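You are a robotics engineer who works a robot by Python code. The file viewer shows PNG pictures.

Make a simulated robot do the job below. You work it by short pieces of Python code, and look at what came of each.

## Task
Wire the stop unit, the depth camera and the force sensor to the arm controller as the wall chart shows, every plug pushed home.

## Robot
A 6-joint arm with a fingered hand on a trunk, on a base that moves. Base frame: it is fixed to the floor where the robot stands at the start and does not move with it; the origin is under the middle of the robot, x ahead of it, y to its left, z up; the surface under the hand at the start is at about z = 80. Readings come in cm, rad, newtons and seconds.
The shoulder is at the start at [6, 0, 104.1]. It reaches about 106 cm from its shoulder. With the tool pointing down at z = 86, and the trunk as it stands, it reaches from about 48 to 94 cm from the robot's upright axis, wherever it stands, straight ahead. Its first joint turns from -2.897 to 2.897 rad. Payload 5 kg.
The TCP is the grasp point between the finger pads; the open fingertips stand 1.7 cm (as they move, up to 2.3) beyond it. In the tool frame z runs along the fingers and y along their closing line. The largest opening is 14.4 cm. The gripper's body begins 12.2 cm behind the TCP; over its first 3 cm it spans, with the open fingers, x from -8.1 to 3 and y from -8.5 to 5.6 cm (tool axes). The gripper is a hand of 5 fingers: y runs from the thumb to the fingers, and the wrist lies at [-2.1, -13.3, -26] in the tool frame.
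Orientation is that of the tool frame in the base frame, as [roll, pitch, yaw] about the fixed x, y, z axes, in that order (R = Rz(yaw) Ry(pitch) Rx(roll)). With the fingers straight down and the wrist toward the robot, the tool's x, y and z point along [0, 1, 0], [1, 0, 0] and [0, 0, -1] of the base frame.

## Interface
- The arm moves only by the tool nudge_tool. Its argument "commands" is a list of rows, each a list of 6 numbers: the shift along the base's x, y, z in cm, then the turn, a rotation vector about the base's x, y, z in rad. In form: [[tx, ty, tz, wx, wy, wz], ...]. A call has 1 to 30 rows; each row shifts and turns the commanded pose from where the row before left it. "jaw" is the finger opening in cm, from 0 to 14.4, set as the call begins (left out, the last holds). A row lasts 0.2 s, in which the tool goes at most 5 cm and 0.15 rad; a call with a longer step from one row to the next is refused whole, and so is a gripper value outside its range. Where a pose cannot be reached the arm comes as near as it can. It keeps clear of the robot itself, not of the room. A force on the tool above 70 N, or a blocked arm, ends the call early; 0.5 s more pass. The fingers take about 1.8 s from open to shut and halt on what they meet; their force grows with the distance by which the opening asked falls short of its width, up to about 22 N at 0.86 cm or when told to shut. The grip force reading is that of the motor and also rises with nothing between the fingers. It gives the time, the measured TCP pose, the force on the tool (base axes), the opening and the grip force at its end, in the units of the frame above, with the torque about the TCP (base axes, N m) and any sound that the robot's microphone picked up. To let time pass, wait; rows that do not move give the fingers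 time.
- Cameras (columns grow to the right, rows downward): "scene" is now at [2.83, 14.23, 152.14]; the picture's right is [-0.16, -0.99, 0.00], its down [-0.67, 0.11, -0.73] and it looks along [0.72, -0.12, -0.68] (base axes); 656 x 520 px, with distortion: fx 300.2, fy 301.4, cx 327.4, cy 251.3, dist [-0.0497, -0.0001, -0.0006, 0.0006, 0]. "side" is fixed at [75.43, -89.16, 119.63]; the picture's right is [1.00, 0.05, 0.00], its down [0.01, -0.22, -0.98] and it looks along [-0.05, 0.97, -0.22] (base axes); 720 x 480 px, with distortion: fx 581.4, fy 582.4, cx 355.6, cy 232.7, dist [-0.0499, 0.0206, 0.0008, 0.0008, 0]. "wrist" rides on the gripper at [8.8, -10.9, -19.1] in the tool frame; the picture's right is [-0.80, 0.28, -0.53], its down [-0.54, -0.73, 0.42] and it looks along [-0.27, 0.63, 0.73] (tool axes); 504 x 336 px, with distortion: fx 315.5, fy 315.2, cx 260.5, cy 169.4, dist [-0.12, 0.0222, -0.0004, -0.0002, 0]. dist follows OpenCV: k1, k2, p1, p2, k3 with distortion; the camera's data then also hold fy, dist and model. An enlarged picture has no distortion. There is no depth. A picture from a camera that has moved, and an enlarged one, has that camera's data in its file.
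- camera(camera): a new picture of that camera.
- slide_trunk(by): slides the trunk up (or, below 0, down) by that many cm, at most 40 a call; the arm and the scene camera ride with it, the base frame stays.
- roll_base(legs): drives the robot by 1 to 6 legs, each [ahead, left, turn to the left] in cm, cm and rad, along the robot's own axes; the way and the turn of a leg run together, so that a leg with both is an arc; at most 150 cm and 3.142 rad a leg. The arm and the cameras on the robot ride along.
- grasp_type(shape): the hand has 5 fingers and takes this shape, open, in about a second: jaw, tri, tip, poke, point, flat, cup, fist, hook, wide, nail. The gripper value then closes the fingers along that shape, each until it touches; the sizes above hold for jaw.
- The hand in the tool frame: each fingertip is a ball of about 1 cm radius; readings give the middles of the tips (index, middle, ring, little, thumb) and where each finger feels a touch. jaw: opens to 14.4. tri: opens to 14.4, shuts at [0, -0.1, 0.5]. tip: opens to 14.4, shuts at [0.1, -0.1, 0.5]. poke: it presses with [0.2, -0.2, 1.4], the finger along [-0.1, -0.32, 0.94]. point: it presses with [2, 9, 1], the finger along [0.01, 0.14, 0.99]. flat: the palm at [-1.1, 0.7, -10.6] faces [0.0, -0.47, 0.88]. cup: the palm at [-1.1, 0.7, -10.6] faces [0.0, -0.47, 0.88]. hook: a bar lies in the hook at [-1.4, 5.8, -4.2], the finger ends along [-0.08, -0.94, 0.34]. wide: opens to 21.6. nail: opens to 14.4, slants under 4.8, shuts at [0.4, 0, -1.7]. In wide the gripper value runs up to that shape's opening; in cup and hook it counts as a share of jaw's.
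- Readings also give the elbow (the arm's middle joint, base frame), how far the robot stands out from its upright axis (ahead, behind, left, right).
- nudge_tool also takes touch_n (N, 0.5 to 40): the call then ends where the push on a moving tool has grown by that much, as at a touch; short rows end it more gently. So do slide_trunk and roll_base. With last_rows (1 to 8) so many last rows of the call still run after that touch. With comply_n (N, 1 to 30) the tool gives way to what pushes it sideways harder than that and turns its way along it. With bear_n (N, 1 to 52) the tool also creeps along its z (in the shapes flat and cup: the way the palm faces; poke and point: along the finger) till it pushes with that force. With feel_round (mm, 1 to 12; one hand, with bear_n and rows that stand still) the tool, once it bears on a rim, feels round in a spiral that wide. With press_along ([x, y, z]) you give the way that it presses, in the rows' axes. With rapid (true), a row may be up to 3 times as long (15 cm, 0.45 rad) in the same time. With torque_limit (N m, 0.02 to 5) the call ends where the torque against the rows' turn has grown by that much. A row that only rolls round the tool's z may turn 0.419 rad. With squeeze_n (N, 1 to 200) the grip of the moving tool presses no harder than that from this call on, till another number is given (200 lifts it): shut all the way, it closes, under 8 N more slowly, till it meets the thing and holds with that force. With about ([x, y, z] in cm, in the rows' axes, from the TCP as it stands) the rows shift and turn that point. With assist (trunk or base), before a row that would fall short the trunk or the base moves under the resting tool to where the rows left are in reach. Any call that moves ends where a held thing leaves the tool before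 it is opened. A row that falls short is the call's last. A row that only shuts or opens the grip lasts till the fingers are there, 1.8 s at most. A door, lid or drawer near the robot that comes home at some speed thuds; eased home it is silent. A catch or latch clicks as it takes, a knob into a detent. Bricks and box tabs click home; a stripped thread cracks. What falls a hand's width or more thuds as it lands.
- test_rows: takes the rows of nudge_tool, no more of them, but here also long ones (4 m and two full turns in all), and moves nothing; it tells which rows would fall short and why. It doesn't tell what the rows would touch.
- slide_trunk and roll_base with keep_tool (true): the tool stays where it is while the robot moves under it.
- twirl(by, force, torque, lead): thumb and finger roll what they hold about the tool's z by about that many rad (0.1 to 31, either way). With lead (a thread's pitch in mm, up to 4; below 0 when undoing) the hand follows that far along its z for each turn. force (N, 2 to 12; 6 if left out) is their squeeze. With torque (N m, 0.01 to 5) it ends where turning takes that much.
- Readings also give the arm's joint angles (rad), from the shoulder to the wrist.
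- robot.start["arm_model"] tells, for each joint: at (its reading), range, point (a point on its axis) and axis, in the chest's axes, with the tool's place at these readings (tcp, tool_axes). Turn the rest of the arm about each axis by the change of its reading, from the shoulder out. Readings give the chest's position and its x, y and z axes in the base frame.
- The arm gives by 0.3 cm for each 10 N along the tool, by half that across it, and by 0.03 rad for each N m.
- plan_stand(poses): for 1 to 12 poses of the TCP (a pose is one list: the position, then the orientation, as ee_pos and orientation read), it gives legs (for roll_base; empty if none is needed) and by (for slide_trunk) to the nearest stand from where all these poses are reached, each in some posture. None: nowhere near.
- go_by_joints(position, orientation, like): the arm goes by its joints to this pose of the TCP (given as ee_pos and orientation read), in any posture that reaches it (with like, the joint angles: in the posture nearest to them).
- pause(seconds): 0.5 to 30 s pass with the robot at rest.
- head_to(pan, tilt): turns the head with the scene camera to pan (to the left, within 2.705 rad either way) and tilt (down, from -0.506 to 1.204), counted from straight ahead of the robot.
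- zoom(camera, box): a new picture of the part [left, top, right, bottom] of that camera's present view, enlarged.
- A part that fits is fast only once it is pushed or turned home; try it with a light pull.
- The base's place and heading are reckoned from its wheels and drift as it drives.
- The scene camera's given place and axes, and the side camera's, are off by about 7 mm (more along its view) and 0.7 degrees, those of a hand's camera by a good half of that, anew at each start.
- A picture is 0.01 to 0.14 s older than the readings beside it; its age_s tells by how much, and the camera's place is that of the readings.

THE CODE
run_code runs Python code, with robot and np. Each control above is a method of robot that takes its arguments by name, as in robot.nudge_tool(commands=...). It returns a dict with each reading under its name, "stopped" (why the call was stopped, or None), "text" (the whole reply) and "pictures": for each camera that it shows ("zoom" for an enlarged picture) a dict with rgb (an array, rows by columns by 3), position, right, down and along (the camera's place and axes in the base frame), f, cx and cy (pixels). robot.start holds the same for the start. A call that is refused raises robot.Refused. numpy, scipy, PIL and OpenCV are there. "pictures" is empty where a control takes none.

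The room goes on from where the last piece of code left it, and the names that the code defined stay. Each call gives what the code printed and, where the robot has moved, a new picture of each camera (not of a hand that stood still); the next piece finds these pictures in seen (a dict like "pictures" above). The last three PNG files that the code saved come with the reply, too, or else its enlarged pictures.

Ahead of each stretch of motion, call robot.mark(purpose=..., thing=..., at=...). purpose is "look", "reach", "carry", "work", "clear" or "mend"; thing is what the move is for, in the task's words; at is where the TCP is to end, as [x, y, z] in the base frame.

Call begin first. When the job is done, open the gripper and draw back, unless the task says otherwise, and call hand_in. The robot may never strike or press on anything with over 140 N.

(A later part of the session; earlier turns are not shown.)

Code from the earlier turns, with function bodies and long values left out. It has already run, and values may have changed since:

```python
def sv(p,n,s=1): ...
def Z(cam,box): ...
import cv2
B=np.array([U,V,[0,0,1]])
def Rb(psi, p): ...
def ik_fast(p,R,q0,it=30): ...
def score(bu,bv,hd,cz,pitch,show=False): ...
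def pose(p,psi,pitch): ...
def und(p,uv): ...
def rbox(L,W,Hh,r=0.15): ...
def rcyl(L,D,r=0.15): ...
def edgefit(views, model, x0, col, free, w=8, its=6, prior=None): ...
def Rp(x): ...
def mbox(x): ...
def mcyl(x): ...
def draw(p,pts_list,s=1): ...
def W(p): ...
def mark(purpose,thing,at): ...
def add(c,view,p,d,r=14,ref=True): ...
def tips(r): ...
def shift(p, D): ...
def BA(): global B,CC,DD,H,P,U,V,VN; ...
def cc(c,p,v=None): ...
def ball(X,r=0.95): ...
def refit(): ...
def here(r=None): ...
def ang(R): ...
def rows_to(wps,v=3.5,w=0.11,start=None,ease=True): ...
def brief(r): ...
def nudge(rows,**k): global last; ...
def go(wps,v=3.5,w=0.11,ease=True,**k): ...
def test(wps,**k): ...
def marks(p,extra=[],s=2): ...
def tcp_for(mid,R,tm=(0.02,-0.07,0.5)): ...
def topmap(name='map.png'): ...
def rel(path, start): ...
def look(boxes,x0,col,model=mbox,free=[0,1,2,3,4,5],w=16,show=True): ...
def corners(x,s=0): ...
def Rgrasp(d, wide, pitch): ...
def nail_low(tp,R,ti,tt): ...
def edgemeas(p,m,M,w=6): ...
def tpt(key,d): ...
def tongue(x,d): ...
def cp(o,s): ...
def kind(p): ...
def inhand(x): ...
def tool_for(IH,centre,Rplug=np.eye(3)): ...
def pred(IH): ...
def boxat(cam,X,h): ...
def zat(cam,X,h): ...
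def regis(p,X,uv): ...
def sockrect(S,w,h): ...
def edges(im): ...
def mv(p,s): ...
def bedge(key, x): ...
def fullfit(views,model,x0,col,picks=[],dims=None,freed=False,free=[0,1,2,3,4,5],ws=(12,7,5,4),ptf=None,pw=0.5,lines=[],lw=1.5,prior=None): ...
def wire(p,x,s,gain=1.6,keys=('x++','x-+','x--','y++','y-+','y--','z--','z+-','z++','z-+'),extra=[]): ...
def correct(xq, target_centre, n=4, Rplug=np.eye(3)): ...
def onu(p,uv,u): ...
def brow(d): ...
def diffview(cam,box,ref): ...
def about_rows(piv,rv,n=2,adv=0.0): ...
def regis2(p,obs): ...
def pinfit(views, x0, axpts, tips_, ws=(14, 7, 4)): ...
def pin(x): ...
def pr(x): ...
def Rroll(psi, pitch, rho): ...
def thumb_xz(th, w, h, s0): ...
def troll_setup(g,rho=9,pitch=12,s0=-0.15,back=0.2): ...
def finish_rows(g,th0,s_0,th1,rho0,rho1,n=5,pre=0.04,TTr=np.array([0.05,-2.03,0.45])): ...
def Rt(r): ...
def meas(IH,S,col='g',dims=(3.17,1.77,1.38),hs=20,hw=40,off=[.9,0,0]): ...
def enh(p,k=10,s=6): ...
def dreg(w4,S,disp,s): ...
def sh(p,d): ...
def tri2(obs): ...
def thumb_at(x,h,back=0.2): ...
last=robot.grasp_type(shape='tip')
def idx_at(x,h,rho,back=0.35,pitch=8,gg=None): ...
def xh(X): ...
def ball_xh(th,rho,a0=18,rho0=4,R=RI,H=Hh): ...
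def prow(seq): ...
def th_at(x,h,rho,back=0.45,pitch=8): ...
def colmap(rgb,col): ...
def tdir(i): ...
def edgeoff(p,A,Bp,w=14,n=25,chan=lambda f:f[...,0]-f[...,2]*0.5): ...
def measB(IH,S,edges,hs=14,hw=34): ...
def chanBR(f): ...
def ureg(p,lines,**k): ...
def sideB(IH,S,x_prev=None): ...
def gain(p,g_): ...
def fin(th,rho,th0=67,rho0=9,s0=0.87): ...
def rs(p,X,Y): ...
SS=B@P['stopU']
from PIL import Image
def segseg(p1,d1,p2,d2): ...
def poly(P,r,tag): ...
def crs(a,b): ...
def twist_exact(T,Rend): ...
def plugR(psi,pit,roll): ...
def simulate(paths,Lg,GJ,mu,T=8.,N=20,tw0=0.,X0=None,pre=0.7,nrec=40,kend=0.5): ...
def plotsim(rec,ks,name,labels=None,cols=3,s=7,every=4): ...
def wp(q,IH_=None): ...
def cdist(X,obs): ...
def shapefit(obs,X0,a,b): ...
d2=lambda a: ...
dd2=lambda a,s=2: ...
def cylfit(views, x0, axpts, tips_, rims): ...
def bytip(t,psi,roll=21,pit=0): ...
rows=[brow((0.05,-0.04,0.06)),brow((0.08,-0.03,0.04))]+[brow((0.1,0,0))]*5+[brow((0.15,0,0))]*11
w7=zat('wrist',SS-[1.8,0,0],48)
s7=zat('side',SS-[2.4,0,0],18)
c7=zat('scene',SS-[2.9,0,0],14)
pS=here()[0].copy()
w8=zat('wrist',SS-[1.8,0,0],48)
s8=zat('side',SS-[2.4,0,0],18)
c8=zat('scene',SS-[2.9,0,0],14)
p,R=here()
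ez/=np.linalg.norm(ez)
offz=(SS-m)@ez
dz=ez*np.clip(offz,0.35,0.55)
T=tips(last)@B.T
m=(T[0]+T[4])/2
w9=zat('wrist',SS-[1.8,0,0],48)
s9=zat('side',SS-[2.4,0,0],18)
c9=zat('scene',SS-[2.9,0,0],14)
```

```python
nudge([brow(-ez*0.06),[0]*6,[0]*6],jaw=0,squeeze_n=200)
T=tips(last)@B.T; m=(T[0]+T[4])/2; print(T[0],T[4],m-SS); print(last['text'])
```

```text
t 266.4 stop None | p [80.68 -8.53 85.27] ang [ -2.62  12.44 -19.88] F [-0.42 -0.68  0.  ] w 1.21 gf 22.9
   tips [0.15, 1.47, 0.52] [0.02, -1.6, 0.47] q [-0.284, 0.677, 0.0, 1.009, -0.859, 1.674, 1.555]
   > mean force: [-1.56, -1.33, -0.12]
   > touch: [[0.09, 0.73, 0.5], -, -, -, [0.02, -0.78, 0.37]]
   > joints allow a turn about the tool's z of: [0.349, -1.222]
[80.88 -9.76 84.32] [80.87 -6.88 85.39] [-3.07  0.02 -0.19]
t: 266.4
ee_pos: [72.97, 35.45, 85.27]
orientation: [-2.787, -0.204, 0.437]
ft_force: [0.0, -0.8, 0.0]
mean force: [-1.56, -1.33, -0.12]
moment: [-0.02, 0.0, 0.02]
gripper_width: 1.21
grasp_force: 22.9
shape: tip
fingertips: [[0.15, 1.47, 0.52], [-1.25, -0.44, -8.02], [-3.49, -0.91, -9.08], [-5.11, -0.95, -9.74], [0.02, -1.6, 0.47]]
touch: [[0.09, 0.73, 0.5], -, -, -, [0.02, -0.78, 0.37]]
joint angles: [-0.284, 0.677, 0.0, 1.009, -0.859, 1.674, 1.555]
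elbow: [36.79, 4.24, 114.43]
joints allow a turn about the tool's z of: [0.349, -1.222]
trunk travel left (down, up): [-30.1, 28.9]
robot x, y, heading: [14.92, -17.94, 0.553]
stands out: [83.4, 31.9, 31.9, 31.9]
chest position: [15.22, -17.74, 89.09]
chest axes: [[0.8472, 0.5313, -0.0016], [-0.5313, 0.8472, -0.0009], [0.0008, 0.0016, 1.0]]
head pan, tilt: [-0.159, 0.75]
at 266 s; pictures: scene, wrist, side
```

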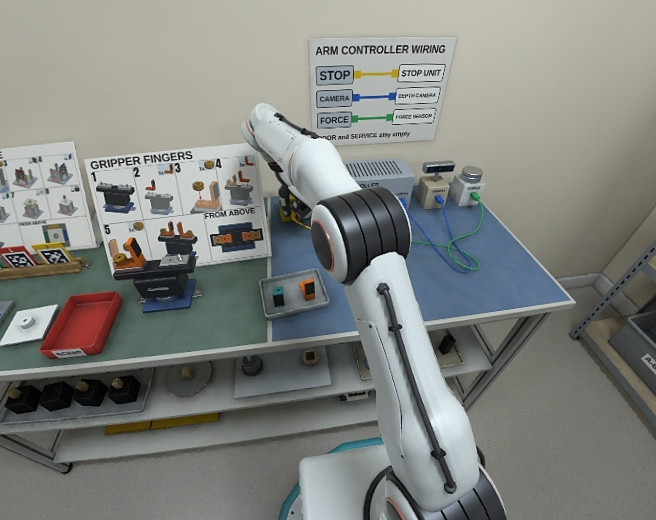

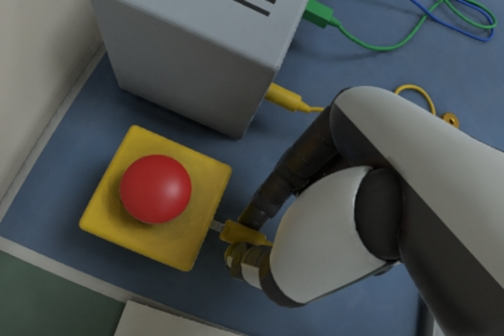

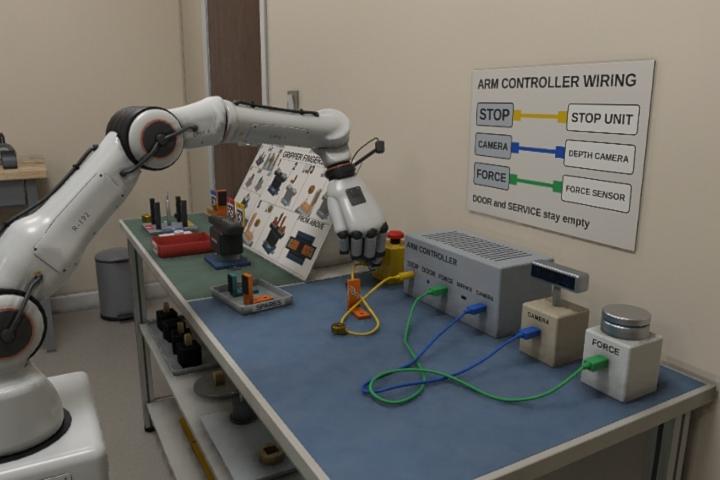

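```python
pS=here()[0].copy()
mark('work','yellow plug into the stop unit',pS+np.array([1.15,0,0]))
nudge([brow((0.13,0,0))]*15,touch_n=19)
print(here()[0]-pS); print(last['text'])
w9=zat('wrist',SS-[1.8,0,0],48); s9=zat('side',SS-[2.4,0,0],18); c9=zat('scene',SS-[2.9,0,0],14)
sv(gain(w9,1.6),'a.png',2); sv(gain(s9,1.8),'b.png',2); sv(gain(c9,1.5),'c.png',2)
```

```text
t 269.7 stop None | p [82.09 -8.49 85.27] ang [ -3.05  12.01 -19.91] F [-17.56  -0.95   1.8 ] w 1.2 gf 22.4
   tips [0.15, 1.47, 0.52] [-0.19, -1.57, 0.29] q [-0.278, 0.75, 0.0, 0.892, -0.88, 1.737, 1.506]
   > touch: [[0.04, 0.74, 0.43], -, -, -, [-0.19, -0.9, 0.35]]
   > joints allow a turn about the tool's z of: [0.175, -1.222]
   > heard: snap
[1.41 0.04 0.  ]
t: 269.7
ee_pos: [74.15, 36.23, 85.27]
orientation: [-2.787, -0.197, 0.432]
ft_force: [-14.4, -10.1, 1.8]
moment: [-0.06, 0.09, -0.06]
gripper_width: 1.2
grasp_force: 22.4
shape: tip
fingertips: [[0.15, 1.47, 0.52], [-1.2, -0.32, -8.51], [-3.48, -0.57, -9.26], [-5.18, -0.7, -10.19], [-0.19, -1.57, 0.29]]
touch: [[0.04, 0.74, 0.43], -, -, -, [-0.19, -0.9, 0.35]]
joint angles: [-0.278, 0.75, 0.0, 0.892, -0.88, 1.737, 1.506]
elbow: [38.24, 5.01, 112.54]
joints allow a turn about the tool's z of: [0.175, -1.222]
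trunk travel left (down, up): [-30.1, 28.9]
robot x, y, heading: [14.9, -17.95, 0.553]
stands out: [85.1, 31.9, 31.9, 31.9]
chest position: [15.03, -17.78, 89.11]
chest axes: [[0.8472, 0.5313, -0.0004], [-0.5313, 0.8472, -0.0008], [-0.0001, 0.0009, 1.0]]
head pan, tilt: [-0.159, 0.75]
heard: snap
at 270 s; pictures: scene, wrist, side, a.png, b.png, c.png
```

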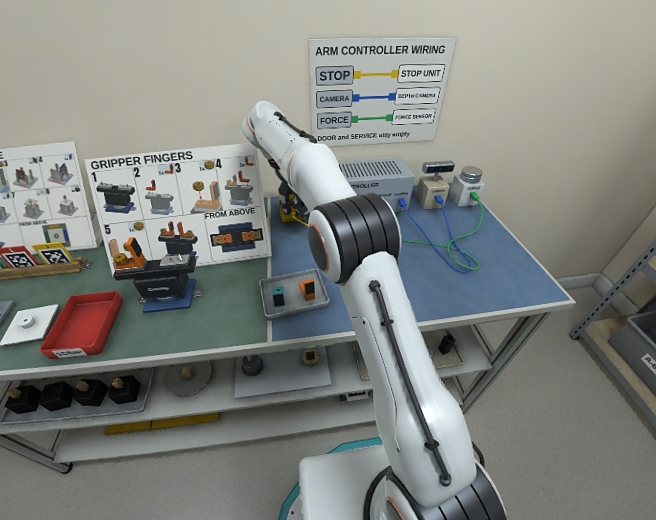

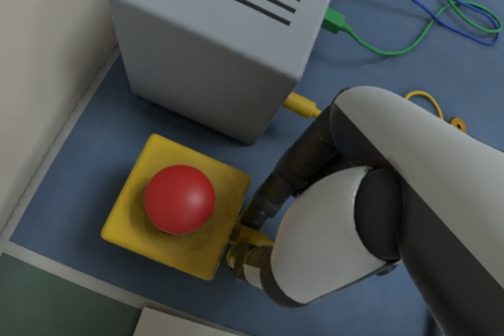

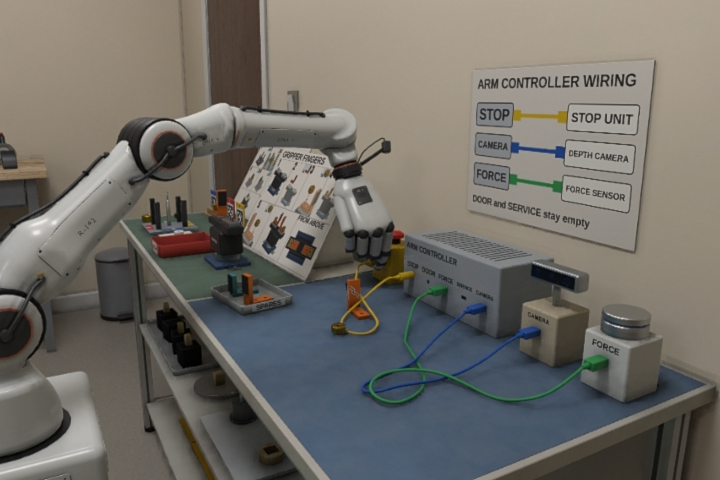

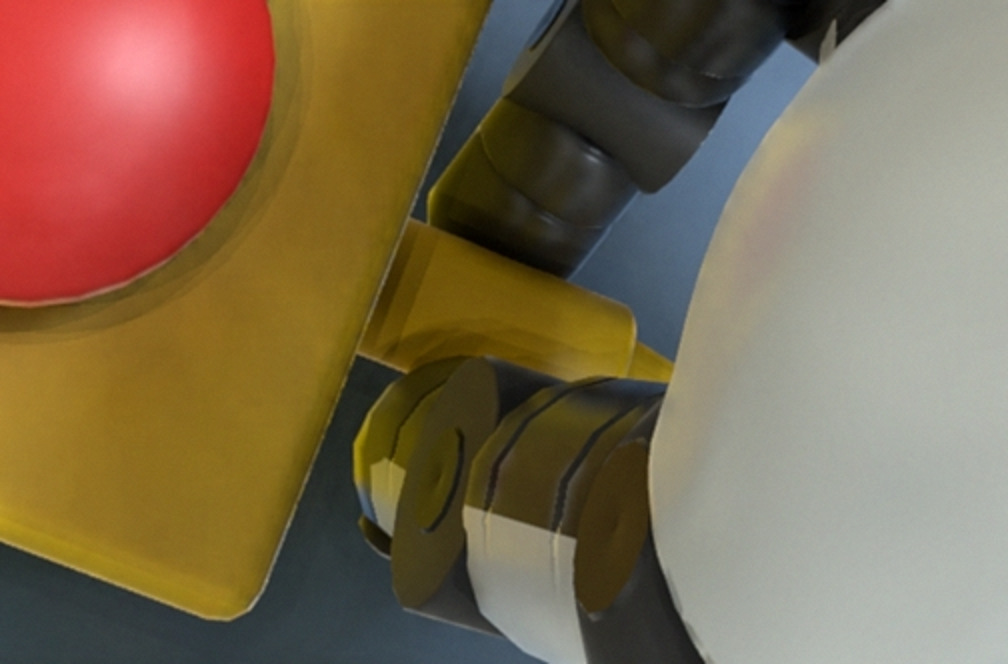

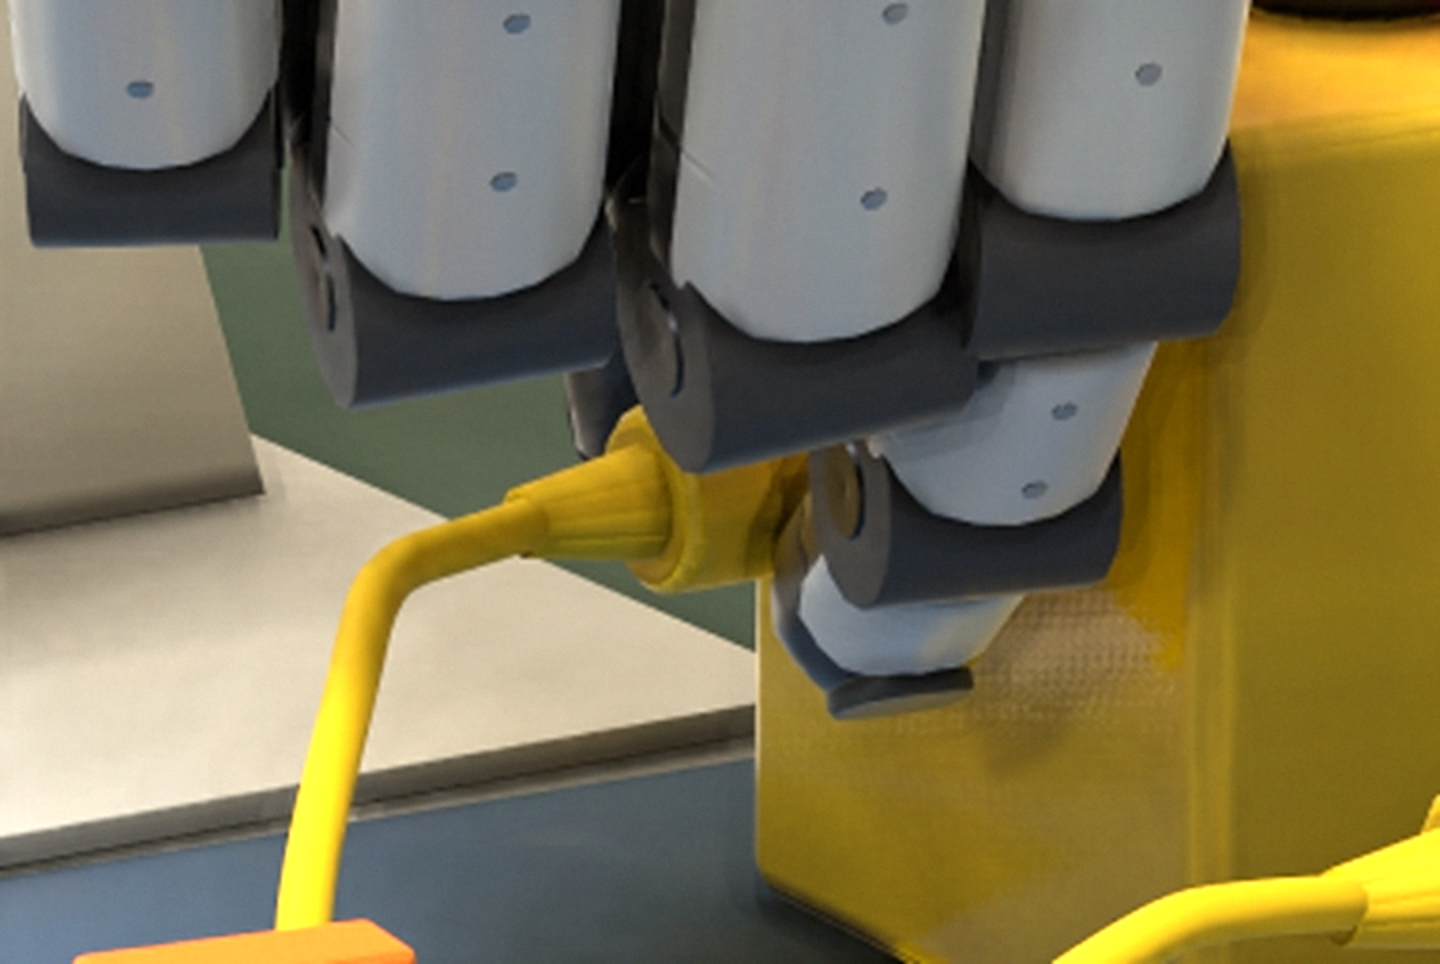

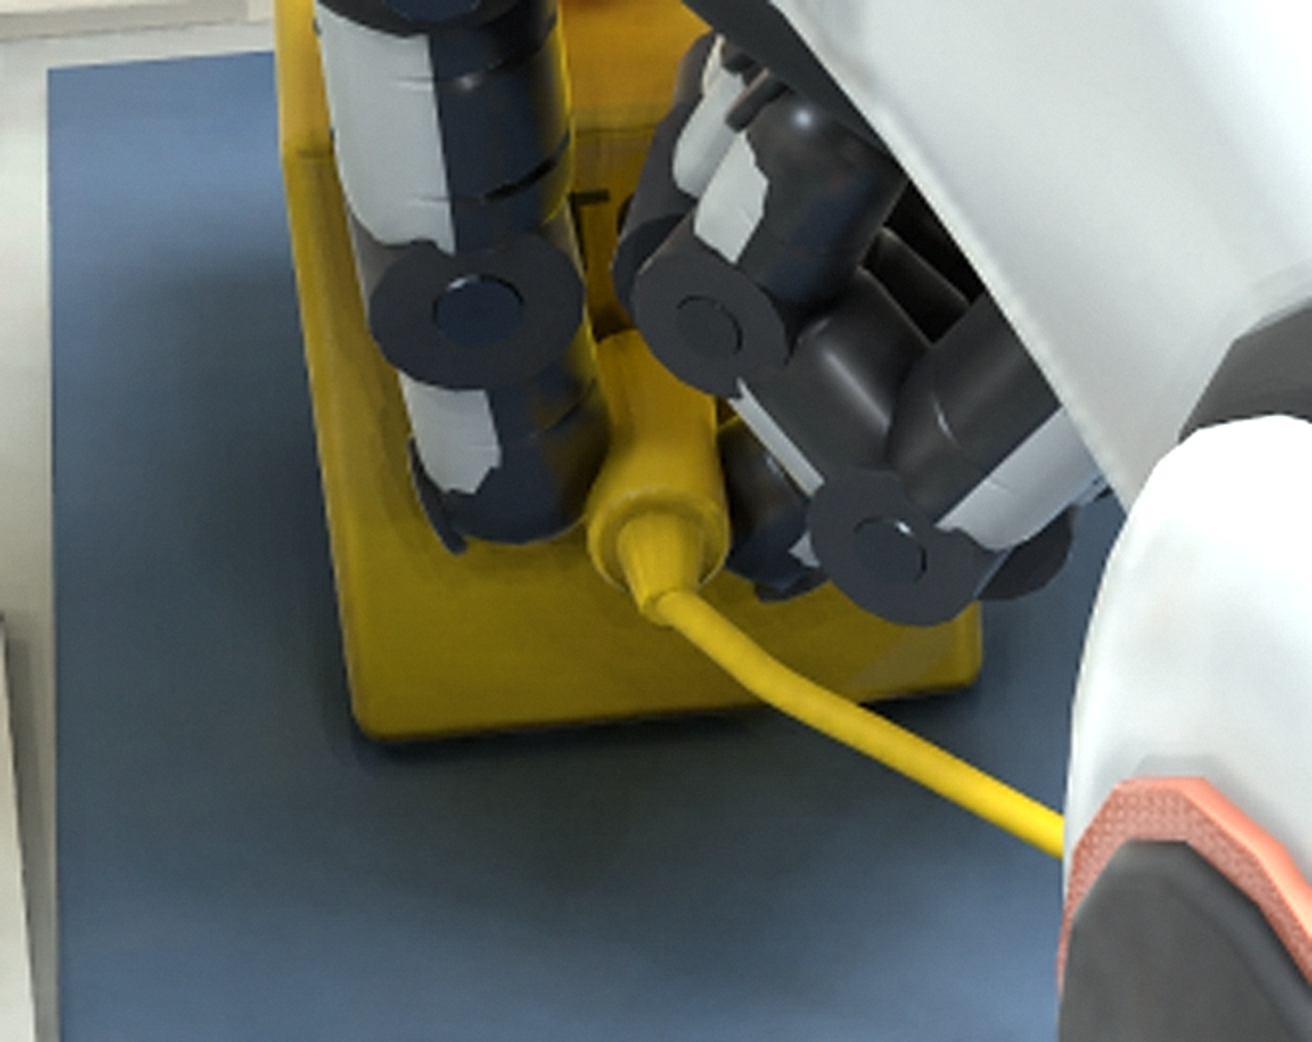

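```python
pS=here()[0].copy()
mark('work','light pull on the yellow plug in the stop unit',pS+np.array([-0.4,0,0]))
nudge([brow((-a,0,0)) for a in (0.2,0.25,0.2,0.12,0.08)]+[[0]*6]*2)
print(here()[0]-pS); print(B@np.array(last.get('mean force',last['ft_force'])) if isinstance(last.get('mean force',None),(list,np.ndarray)) else '', last['text'])
s10=zat('side',SS-[2.4,0,0],18); c10=zat('scene',SS-[2.9,0,0],14)
sv(gain(s10,1.8),'b.png',2); sv(gain(c10,1.5),'c.png',2)
```

```text
t 271.2 stop None | p [81.97 -8.47 85.31] ang [ -2.56  12.62 -19.86] F [1.32 1.18 1.5 ] w 1.2 gf 22.1
   tips [0.15, 1.47, 0.52] [-0.01, -1.56, 0.41] q [-0.281, 0.721, 0.0, 0.937, -0.869, 1.702, 1.529]
   > mean force: [0.62, 1.57, 0.82]
   > touch: [[0.08, 0.68, 0.45], -, -, -, [0.01, -0.73, 0.43]]
   > joints allow a turn about the tool's z of: [0.349, -1.222]
[-0.11  0.02  0.04]
[1.36 1.   0.82] t: 271.2
ee_pos: [74.04, 36.19, 85.31]
orientation: [-2.787, -0.207, 0.437]
ft_force: [0.5, 1.7, 1.5]
mean force: [0.62, 1.57, 0.82]
moment: [0.04, -0.03, 0.06]
gripper_width: 1.2
grasp_force: 22.1
shape: tip
fingertips: [[0.15, 1.47, 0.52], [-1.2, -0.32, -8.51], [-3.48, -0.57, -9.26], [-5.18, -0.7, -10.19], [-0.01, -1.56, 0.41]]
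touch: [[0.08, 0.68, 0.45], -, -, -, [0.01, -0.73, 0.43]]
joint angles: [-0.281, 0.721, 0.0, 0.937, -0.869, 1.702, 1.529]
elbow: [37.69, 4.85, 113.27]
joints allow a turn about the tool's z of: [0.349, -1.222]
trunk travel left (down, up): [-30.1, 28.9]
robot x, y, heading: [14.93, -17.93, 0.553]
stands out: [84.5, 31.9, 31.9, 31.9]
chest position: [15.15, -17.67, 89.08]
chest axes: [[0.8472, 0.5312, -0.0017], [-0.5312, 0.8472, -0.0009], [0.0009, 0.0017, 1.0]]
head pan, tilt: [-0.159, 0.75]
at 271 s; pictures: scene, wrist, side, b.png, c.png
```

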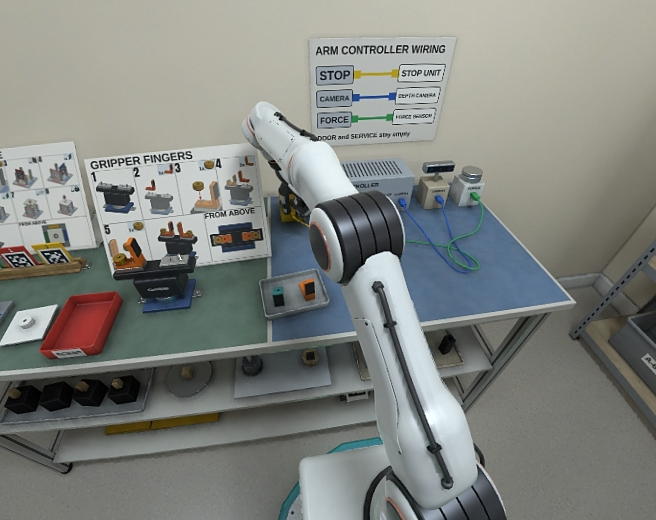

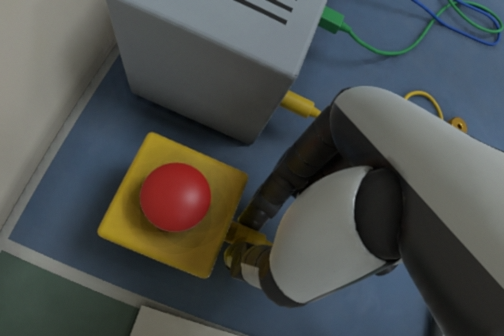

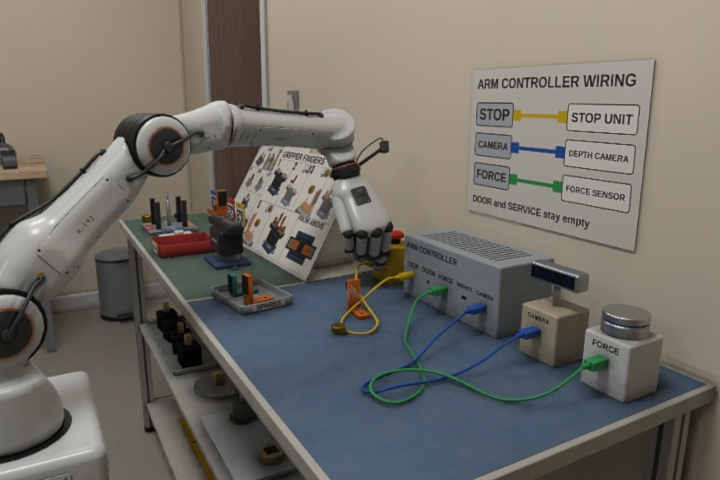

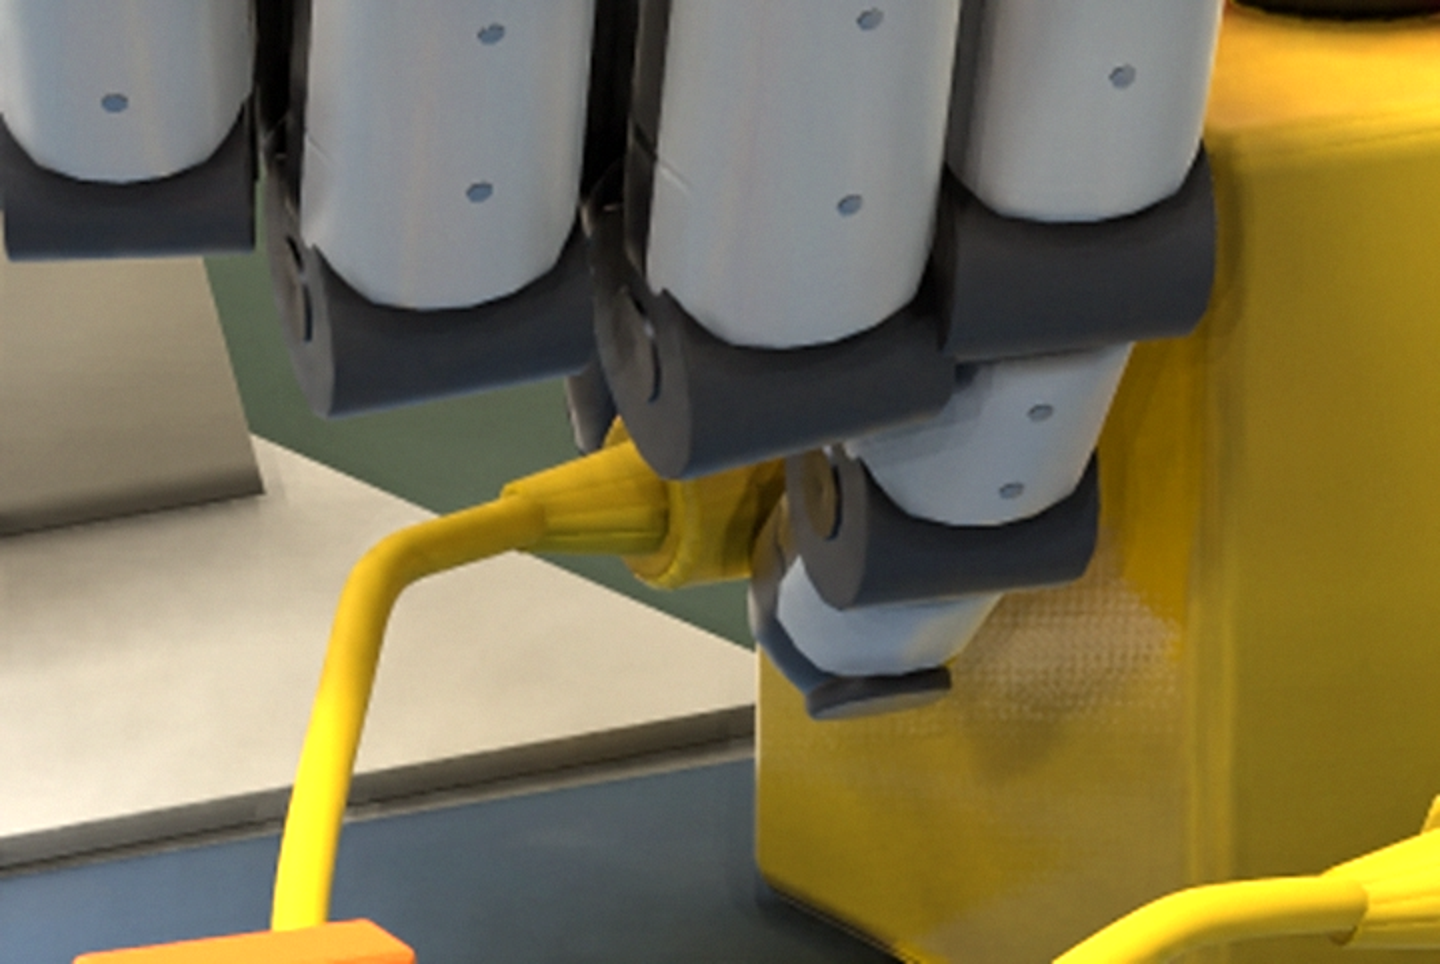

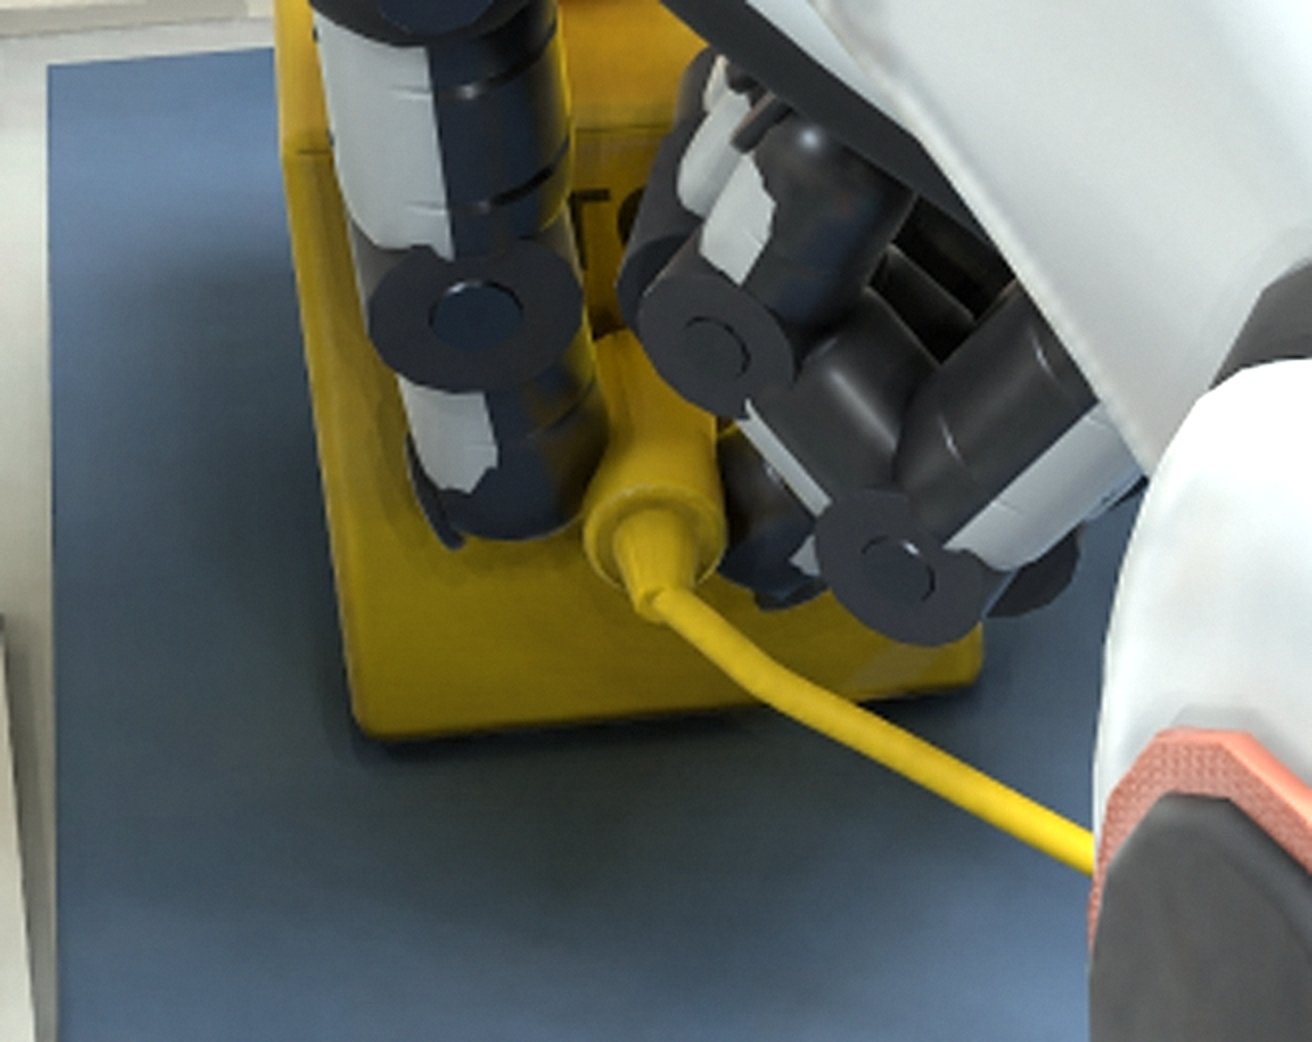

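```python
nudge([brow((-0.08,0,0)),brow((-0.07,0,0))]+[[0]*6]*2)
print(B@np.array(last['mean force']))
s11=zat('side',SS-[2.4,0,0],18); c11=zat('scene',SS-[2.9,0,0],14)
sv(gain(s11,1.8),'b.png',2); sv(gain(c11,1.5),'c.png',2)
```

```text
t 272.1 stop None | p [81.85 -8.4  85.34] ang [ -2.45  12.69 -19.97] F [ 5.91 -0.15  0.4 ] w 1.19 gf 22.1
   tips [0.15, 1.47, 0.52] [0.08, -1.65, 0.38] q [-0.281, 0.716, 0.0, 0.946, -0.867, 1.695, 1.534]
   > mean force: [4.48, 3.89, 0.2]
   > touch: [[0.04, 0.75, 0.43], -, -, -, [0.08, -0.87, 0.38]]
   > joints allow a turn about the tool's z of: [0.349, -1.222]
[5.86 0.93 0.2 ]
at 272 s; pictures: scene, wrist, side, b.png, c.png
```

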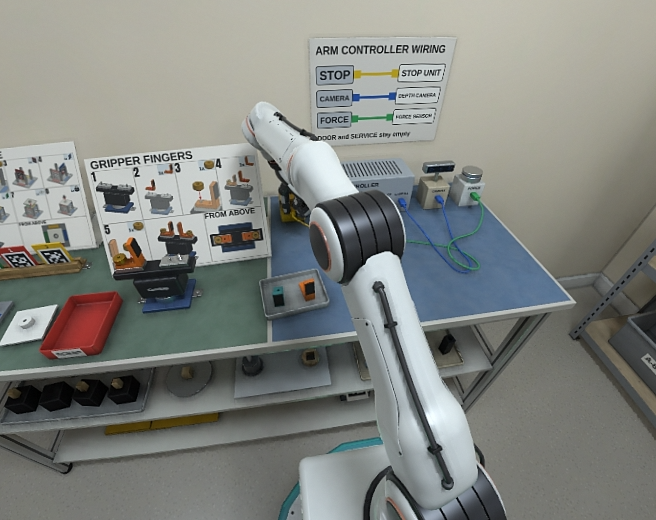

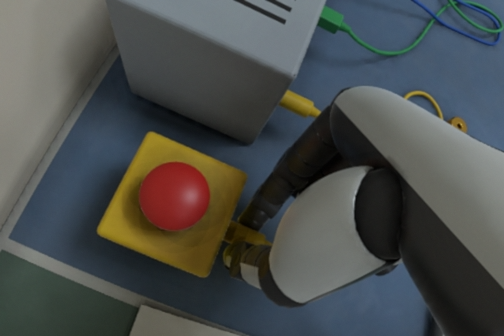

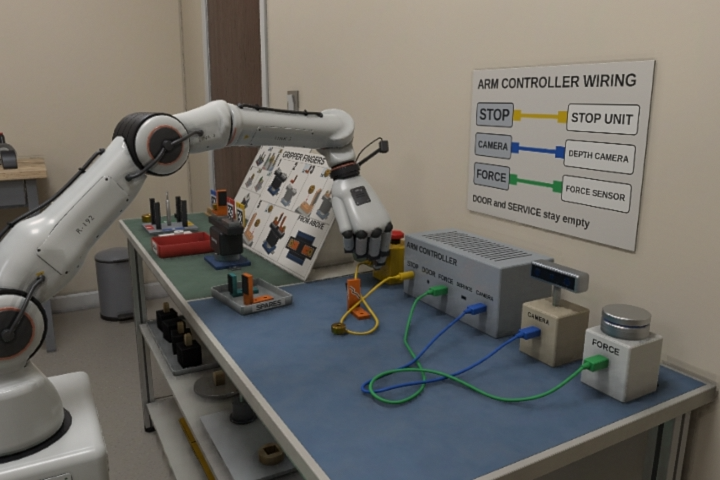

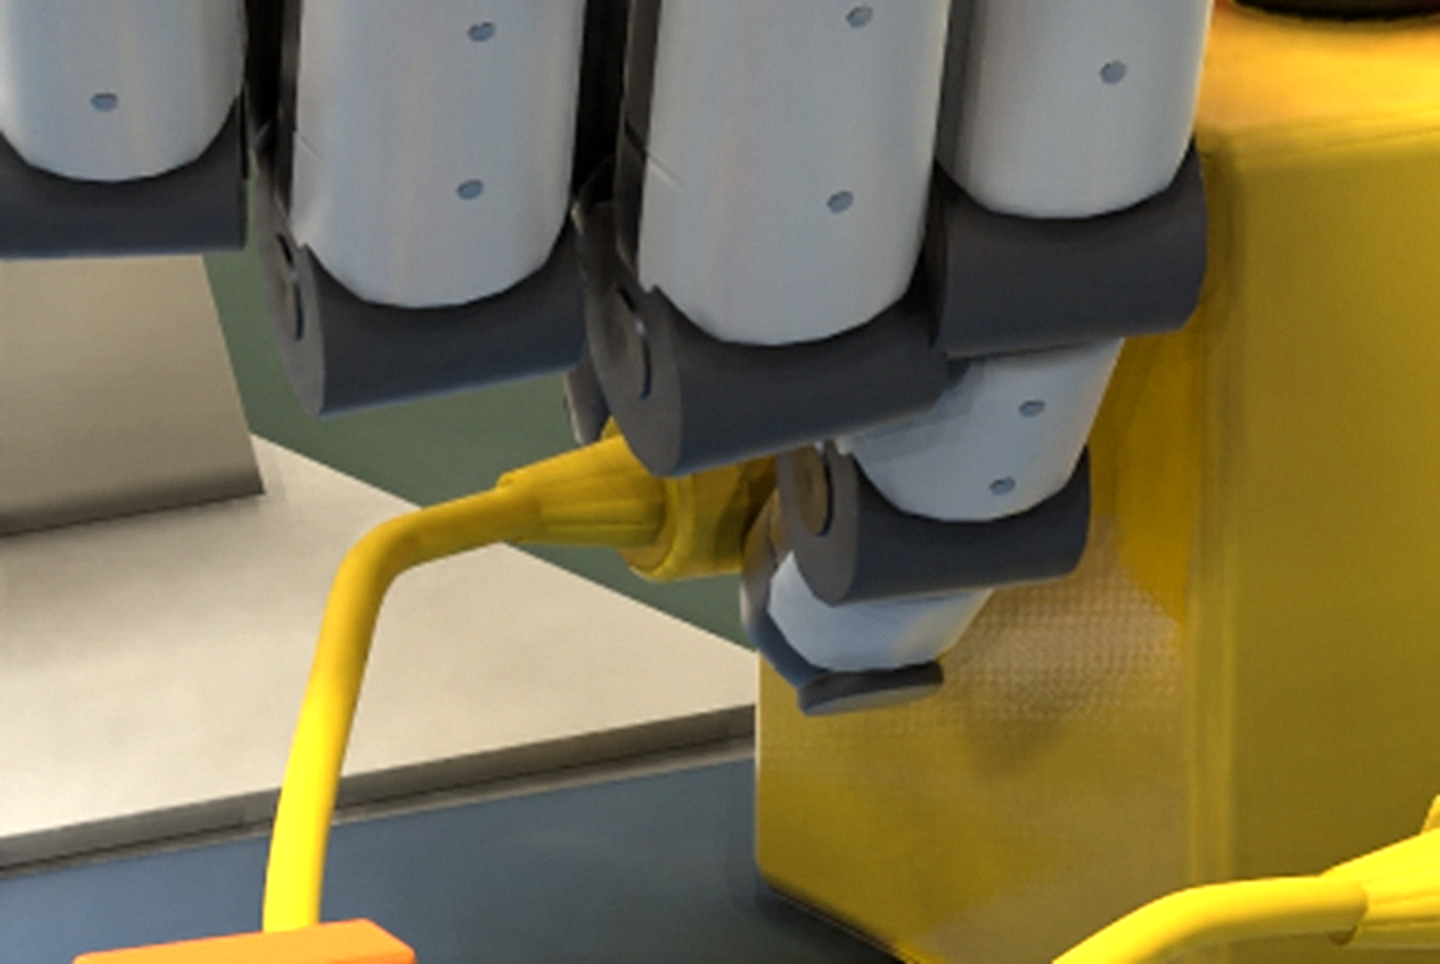

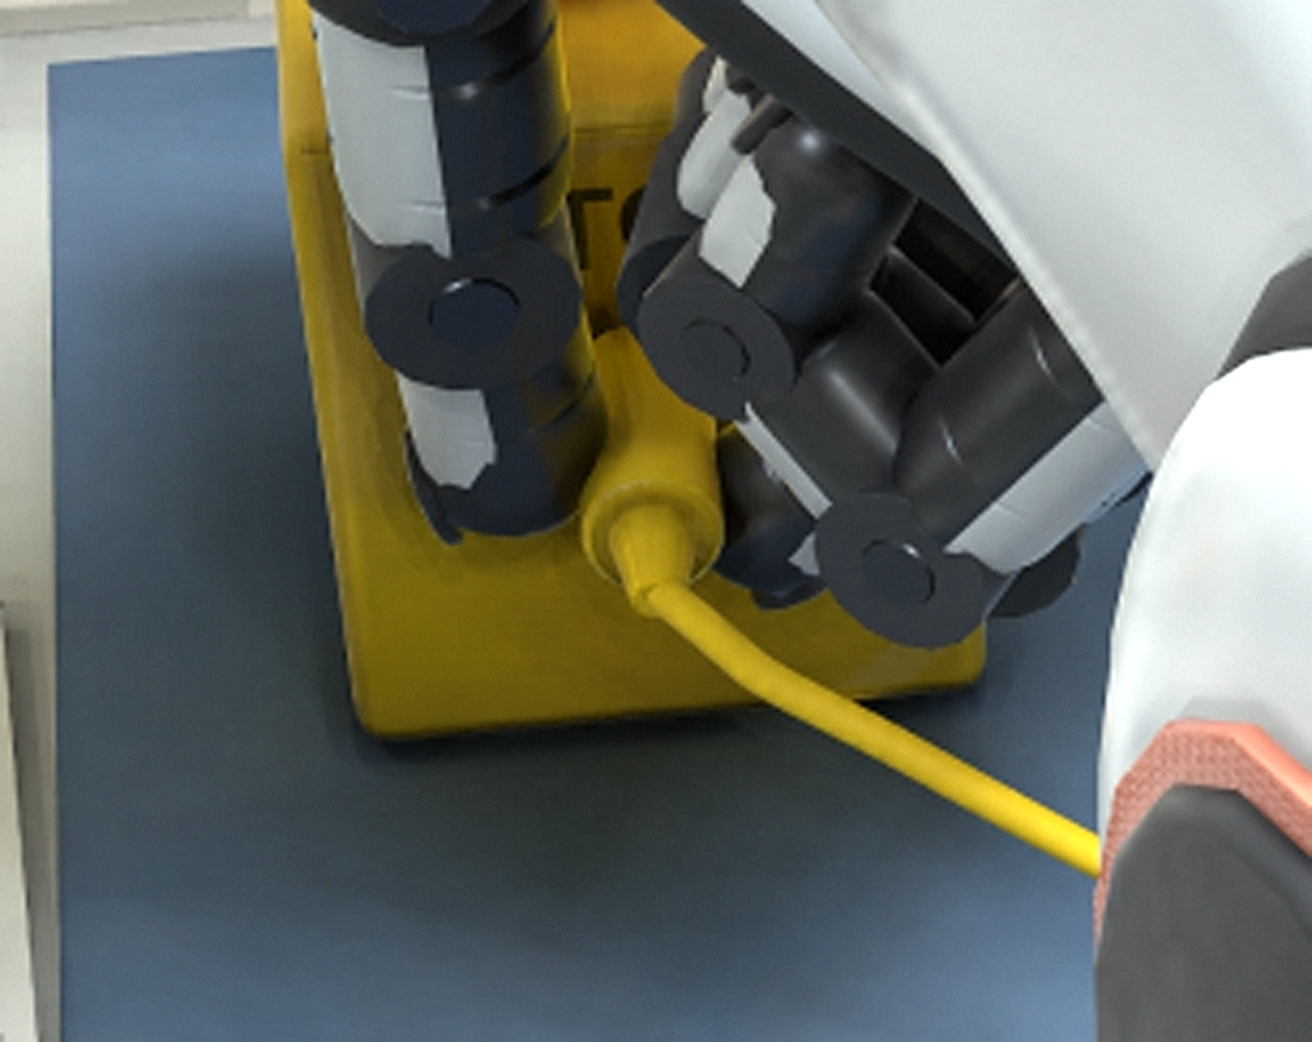

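```python
p,R=here()
pend=np.array([62,-24,103.]);Rend=Rb(20,10)
mark('clear','yellow plug in the stop unit',pend)
p1=p+np.array([0.2,0,0])
rows=[brow((0.25,0,-0.03)),[0]*6]+rows_to([(p1-ez*2.8+np.array([-0.5,0,0]),R),(np.array([77.5,-11,92.]),Rroll(2,12,18))],v=2.2,start=(p1,R))
nudge(rows,jaw=3.0)
if last['stopped'] is None:
    go([(np.array([70,-17,98.]),Rroll(12,11,9)),(pend,Rend)],jaw=9)
print(last['text'])
```

```text
t 274.3 stop None | p [ 77.46 -11.38  91.76] ang [  1.64  11.7  -18.07] F [0.5  0.04 0.8 ] w 3.06 gf 0.0
   tips [0.08, 2.49, 0.5] [-0.02, -2.63, 0.43] q [-0.262, 0.536, 0.0, 1.073, -0.908, 1.749, 1.395]
   > joints allow a turn about the tool's z of: [0.524, -1.222]
t 276.6 stop None | p [ 61.95 -23.71 103.26] ang [19.82 10.49 -0.15] F [ 0.31 -0.07  0.1 ] w 8.88 gf 0.1
   tips [0.02, 5.5, 0.63] [0.02, -5.62, 0.41] q [-0.22, -0.065, 0.0, 1.637, -1.115, 1.611, 1.101]
   > joints allow a turn about the tool's z of: [1.047, -3.142]
t: 276.6
ee_pos: [65.11, 12.66, 103.26]
orientation: [-3.139, -0.183, 0.903]
ft_force: [0.3, 0.1, 0.1]
moment: [-0.02, -0.04, -0.04]
gripper_width: 8.88
grasp_force: 0.1
shape: tip
fingertips: [[0.02, 5.5, 0.63], [-1.17, -0.45, -6.67], [-3.39, -0.97, -7.87], [-5.16, -1.07, -8.81], [0.02, -5.62, 0.41]]
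joint angles: [-0.22, -0.065, 0.0, 1.637, -1.115, 1.611, 1.101]
elbow: [21.37, -13.61, 124.72]
joints allow a turn about the tool's z of: [1.047, -3.142]
trunk travel left (down, up): [-30.1, 28.9]
robot x, y, heading: [14.91, -17.94, 0.553]
stands out: [62.1, 31.9, 31.9, 31.9]
chest position: [15.1, -17.8, 89.11]
chest axes: [[0.8472, 0.5313, -0.0006], [-0.5313, 0.8472, -0.0005], [0.0003, 0.0008, 1.0]]
head pan, tilt: [-0.159, 0.75]
at 277 s; pictures: scene, wrist, side
```

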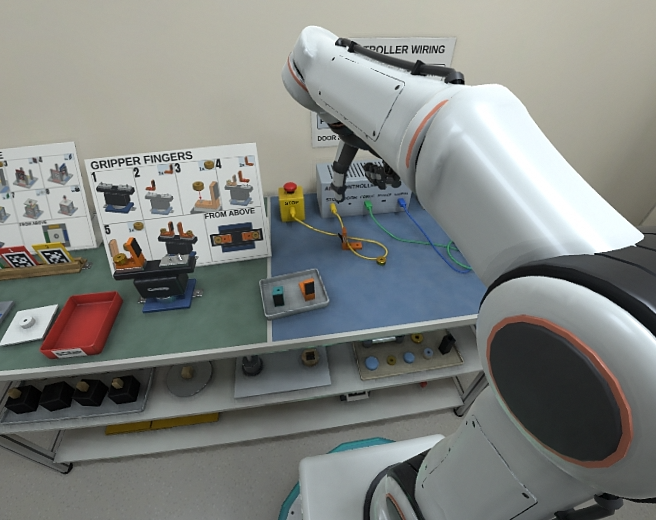

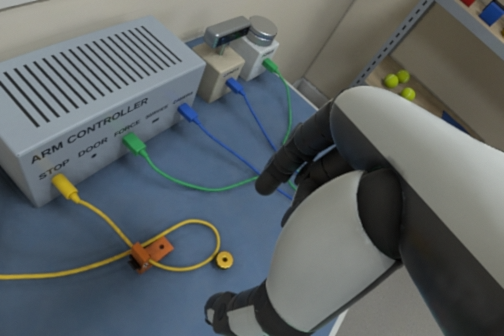

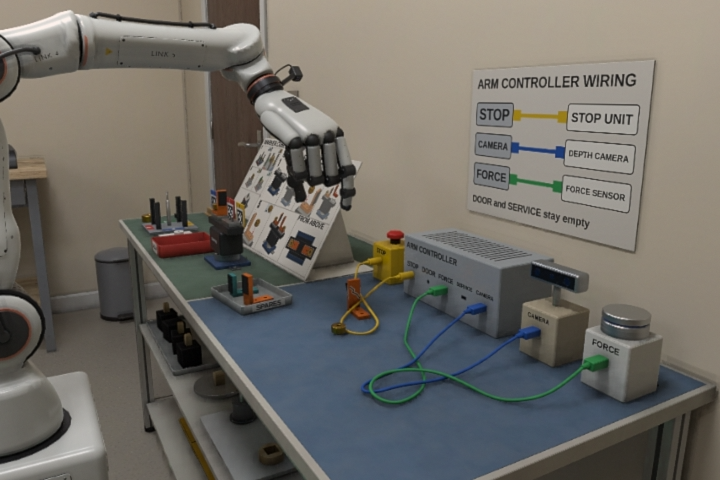

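```python
print(list(P.keys()) if isinstance(P,dict) else type(P))
socks=[('stopU',-8.34,'y'),('STOP',-20.84,'y'),('FORCE',-31.83,'g'),('CAM',-42.83,'b'),('camU',-55.32,'b'),('forceU',-67.79,'g')]
tiles=[];ZS={}
for n,v,c_ in socks:
    S_=np.array([83.95,v,85.05]);rng=np.linalg.norm(W(S_)-np.array([76,-89,120]))
    z_=zat('side',S_-[1.6,0,0],max(10,int(2.6*582/rng)));ZS[n]=z_
    im=gain(z_,1.7)['rgb'].copy();cv2.putText(im,n,(8,28),0,.9,(255,255,255),2);tiles.append(cv2.resize(im,(660,442)))
Image.fromarray(np.vstack([np.hstack(tiles[:2]),np.hstack(tiles[2:4]),np.hstack(tiles[4:])])).save('a.png')
s0=robot.start['pictures']['side']['rgb'];s1_=robot.camera(camera='side')['pictures']['side']['rgb']
Image.fromarray(np.vstack([cv2.resize(a[130:480,110:720],None,fx=2,fy=2,interpolation=cv2.INTER_CUBIC) for a in (s0,s1_)])).save('b.png')
zb=Z('scene',[270,170,420,280]);sv(zb,'c.png',2)
```

```text
['CAM', 'DOOR', 'FORCE', 'SERV', 'STOP', 'camU', 'forceU', 'nut', 'oh1', 'oh2', 'stopU']
at 277 s; pictures: a.png, b.png, c.png
```

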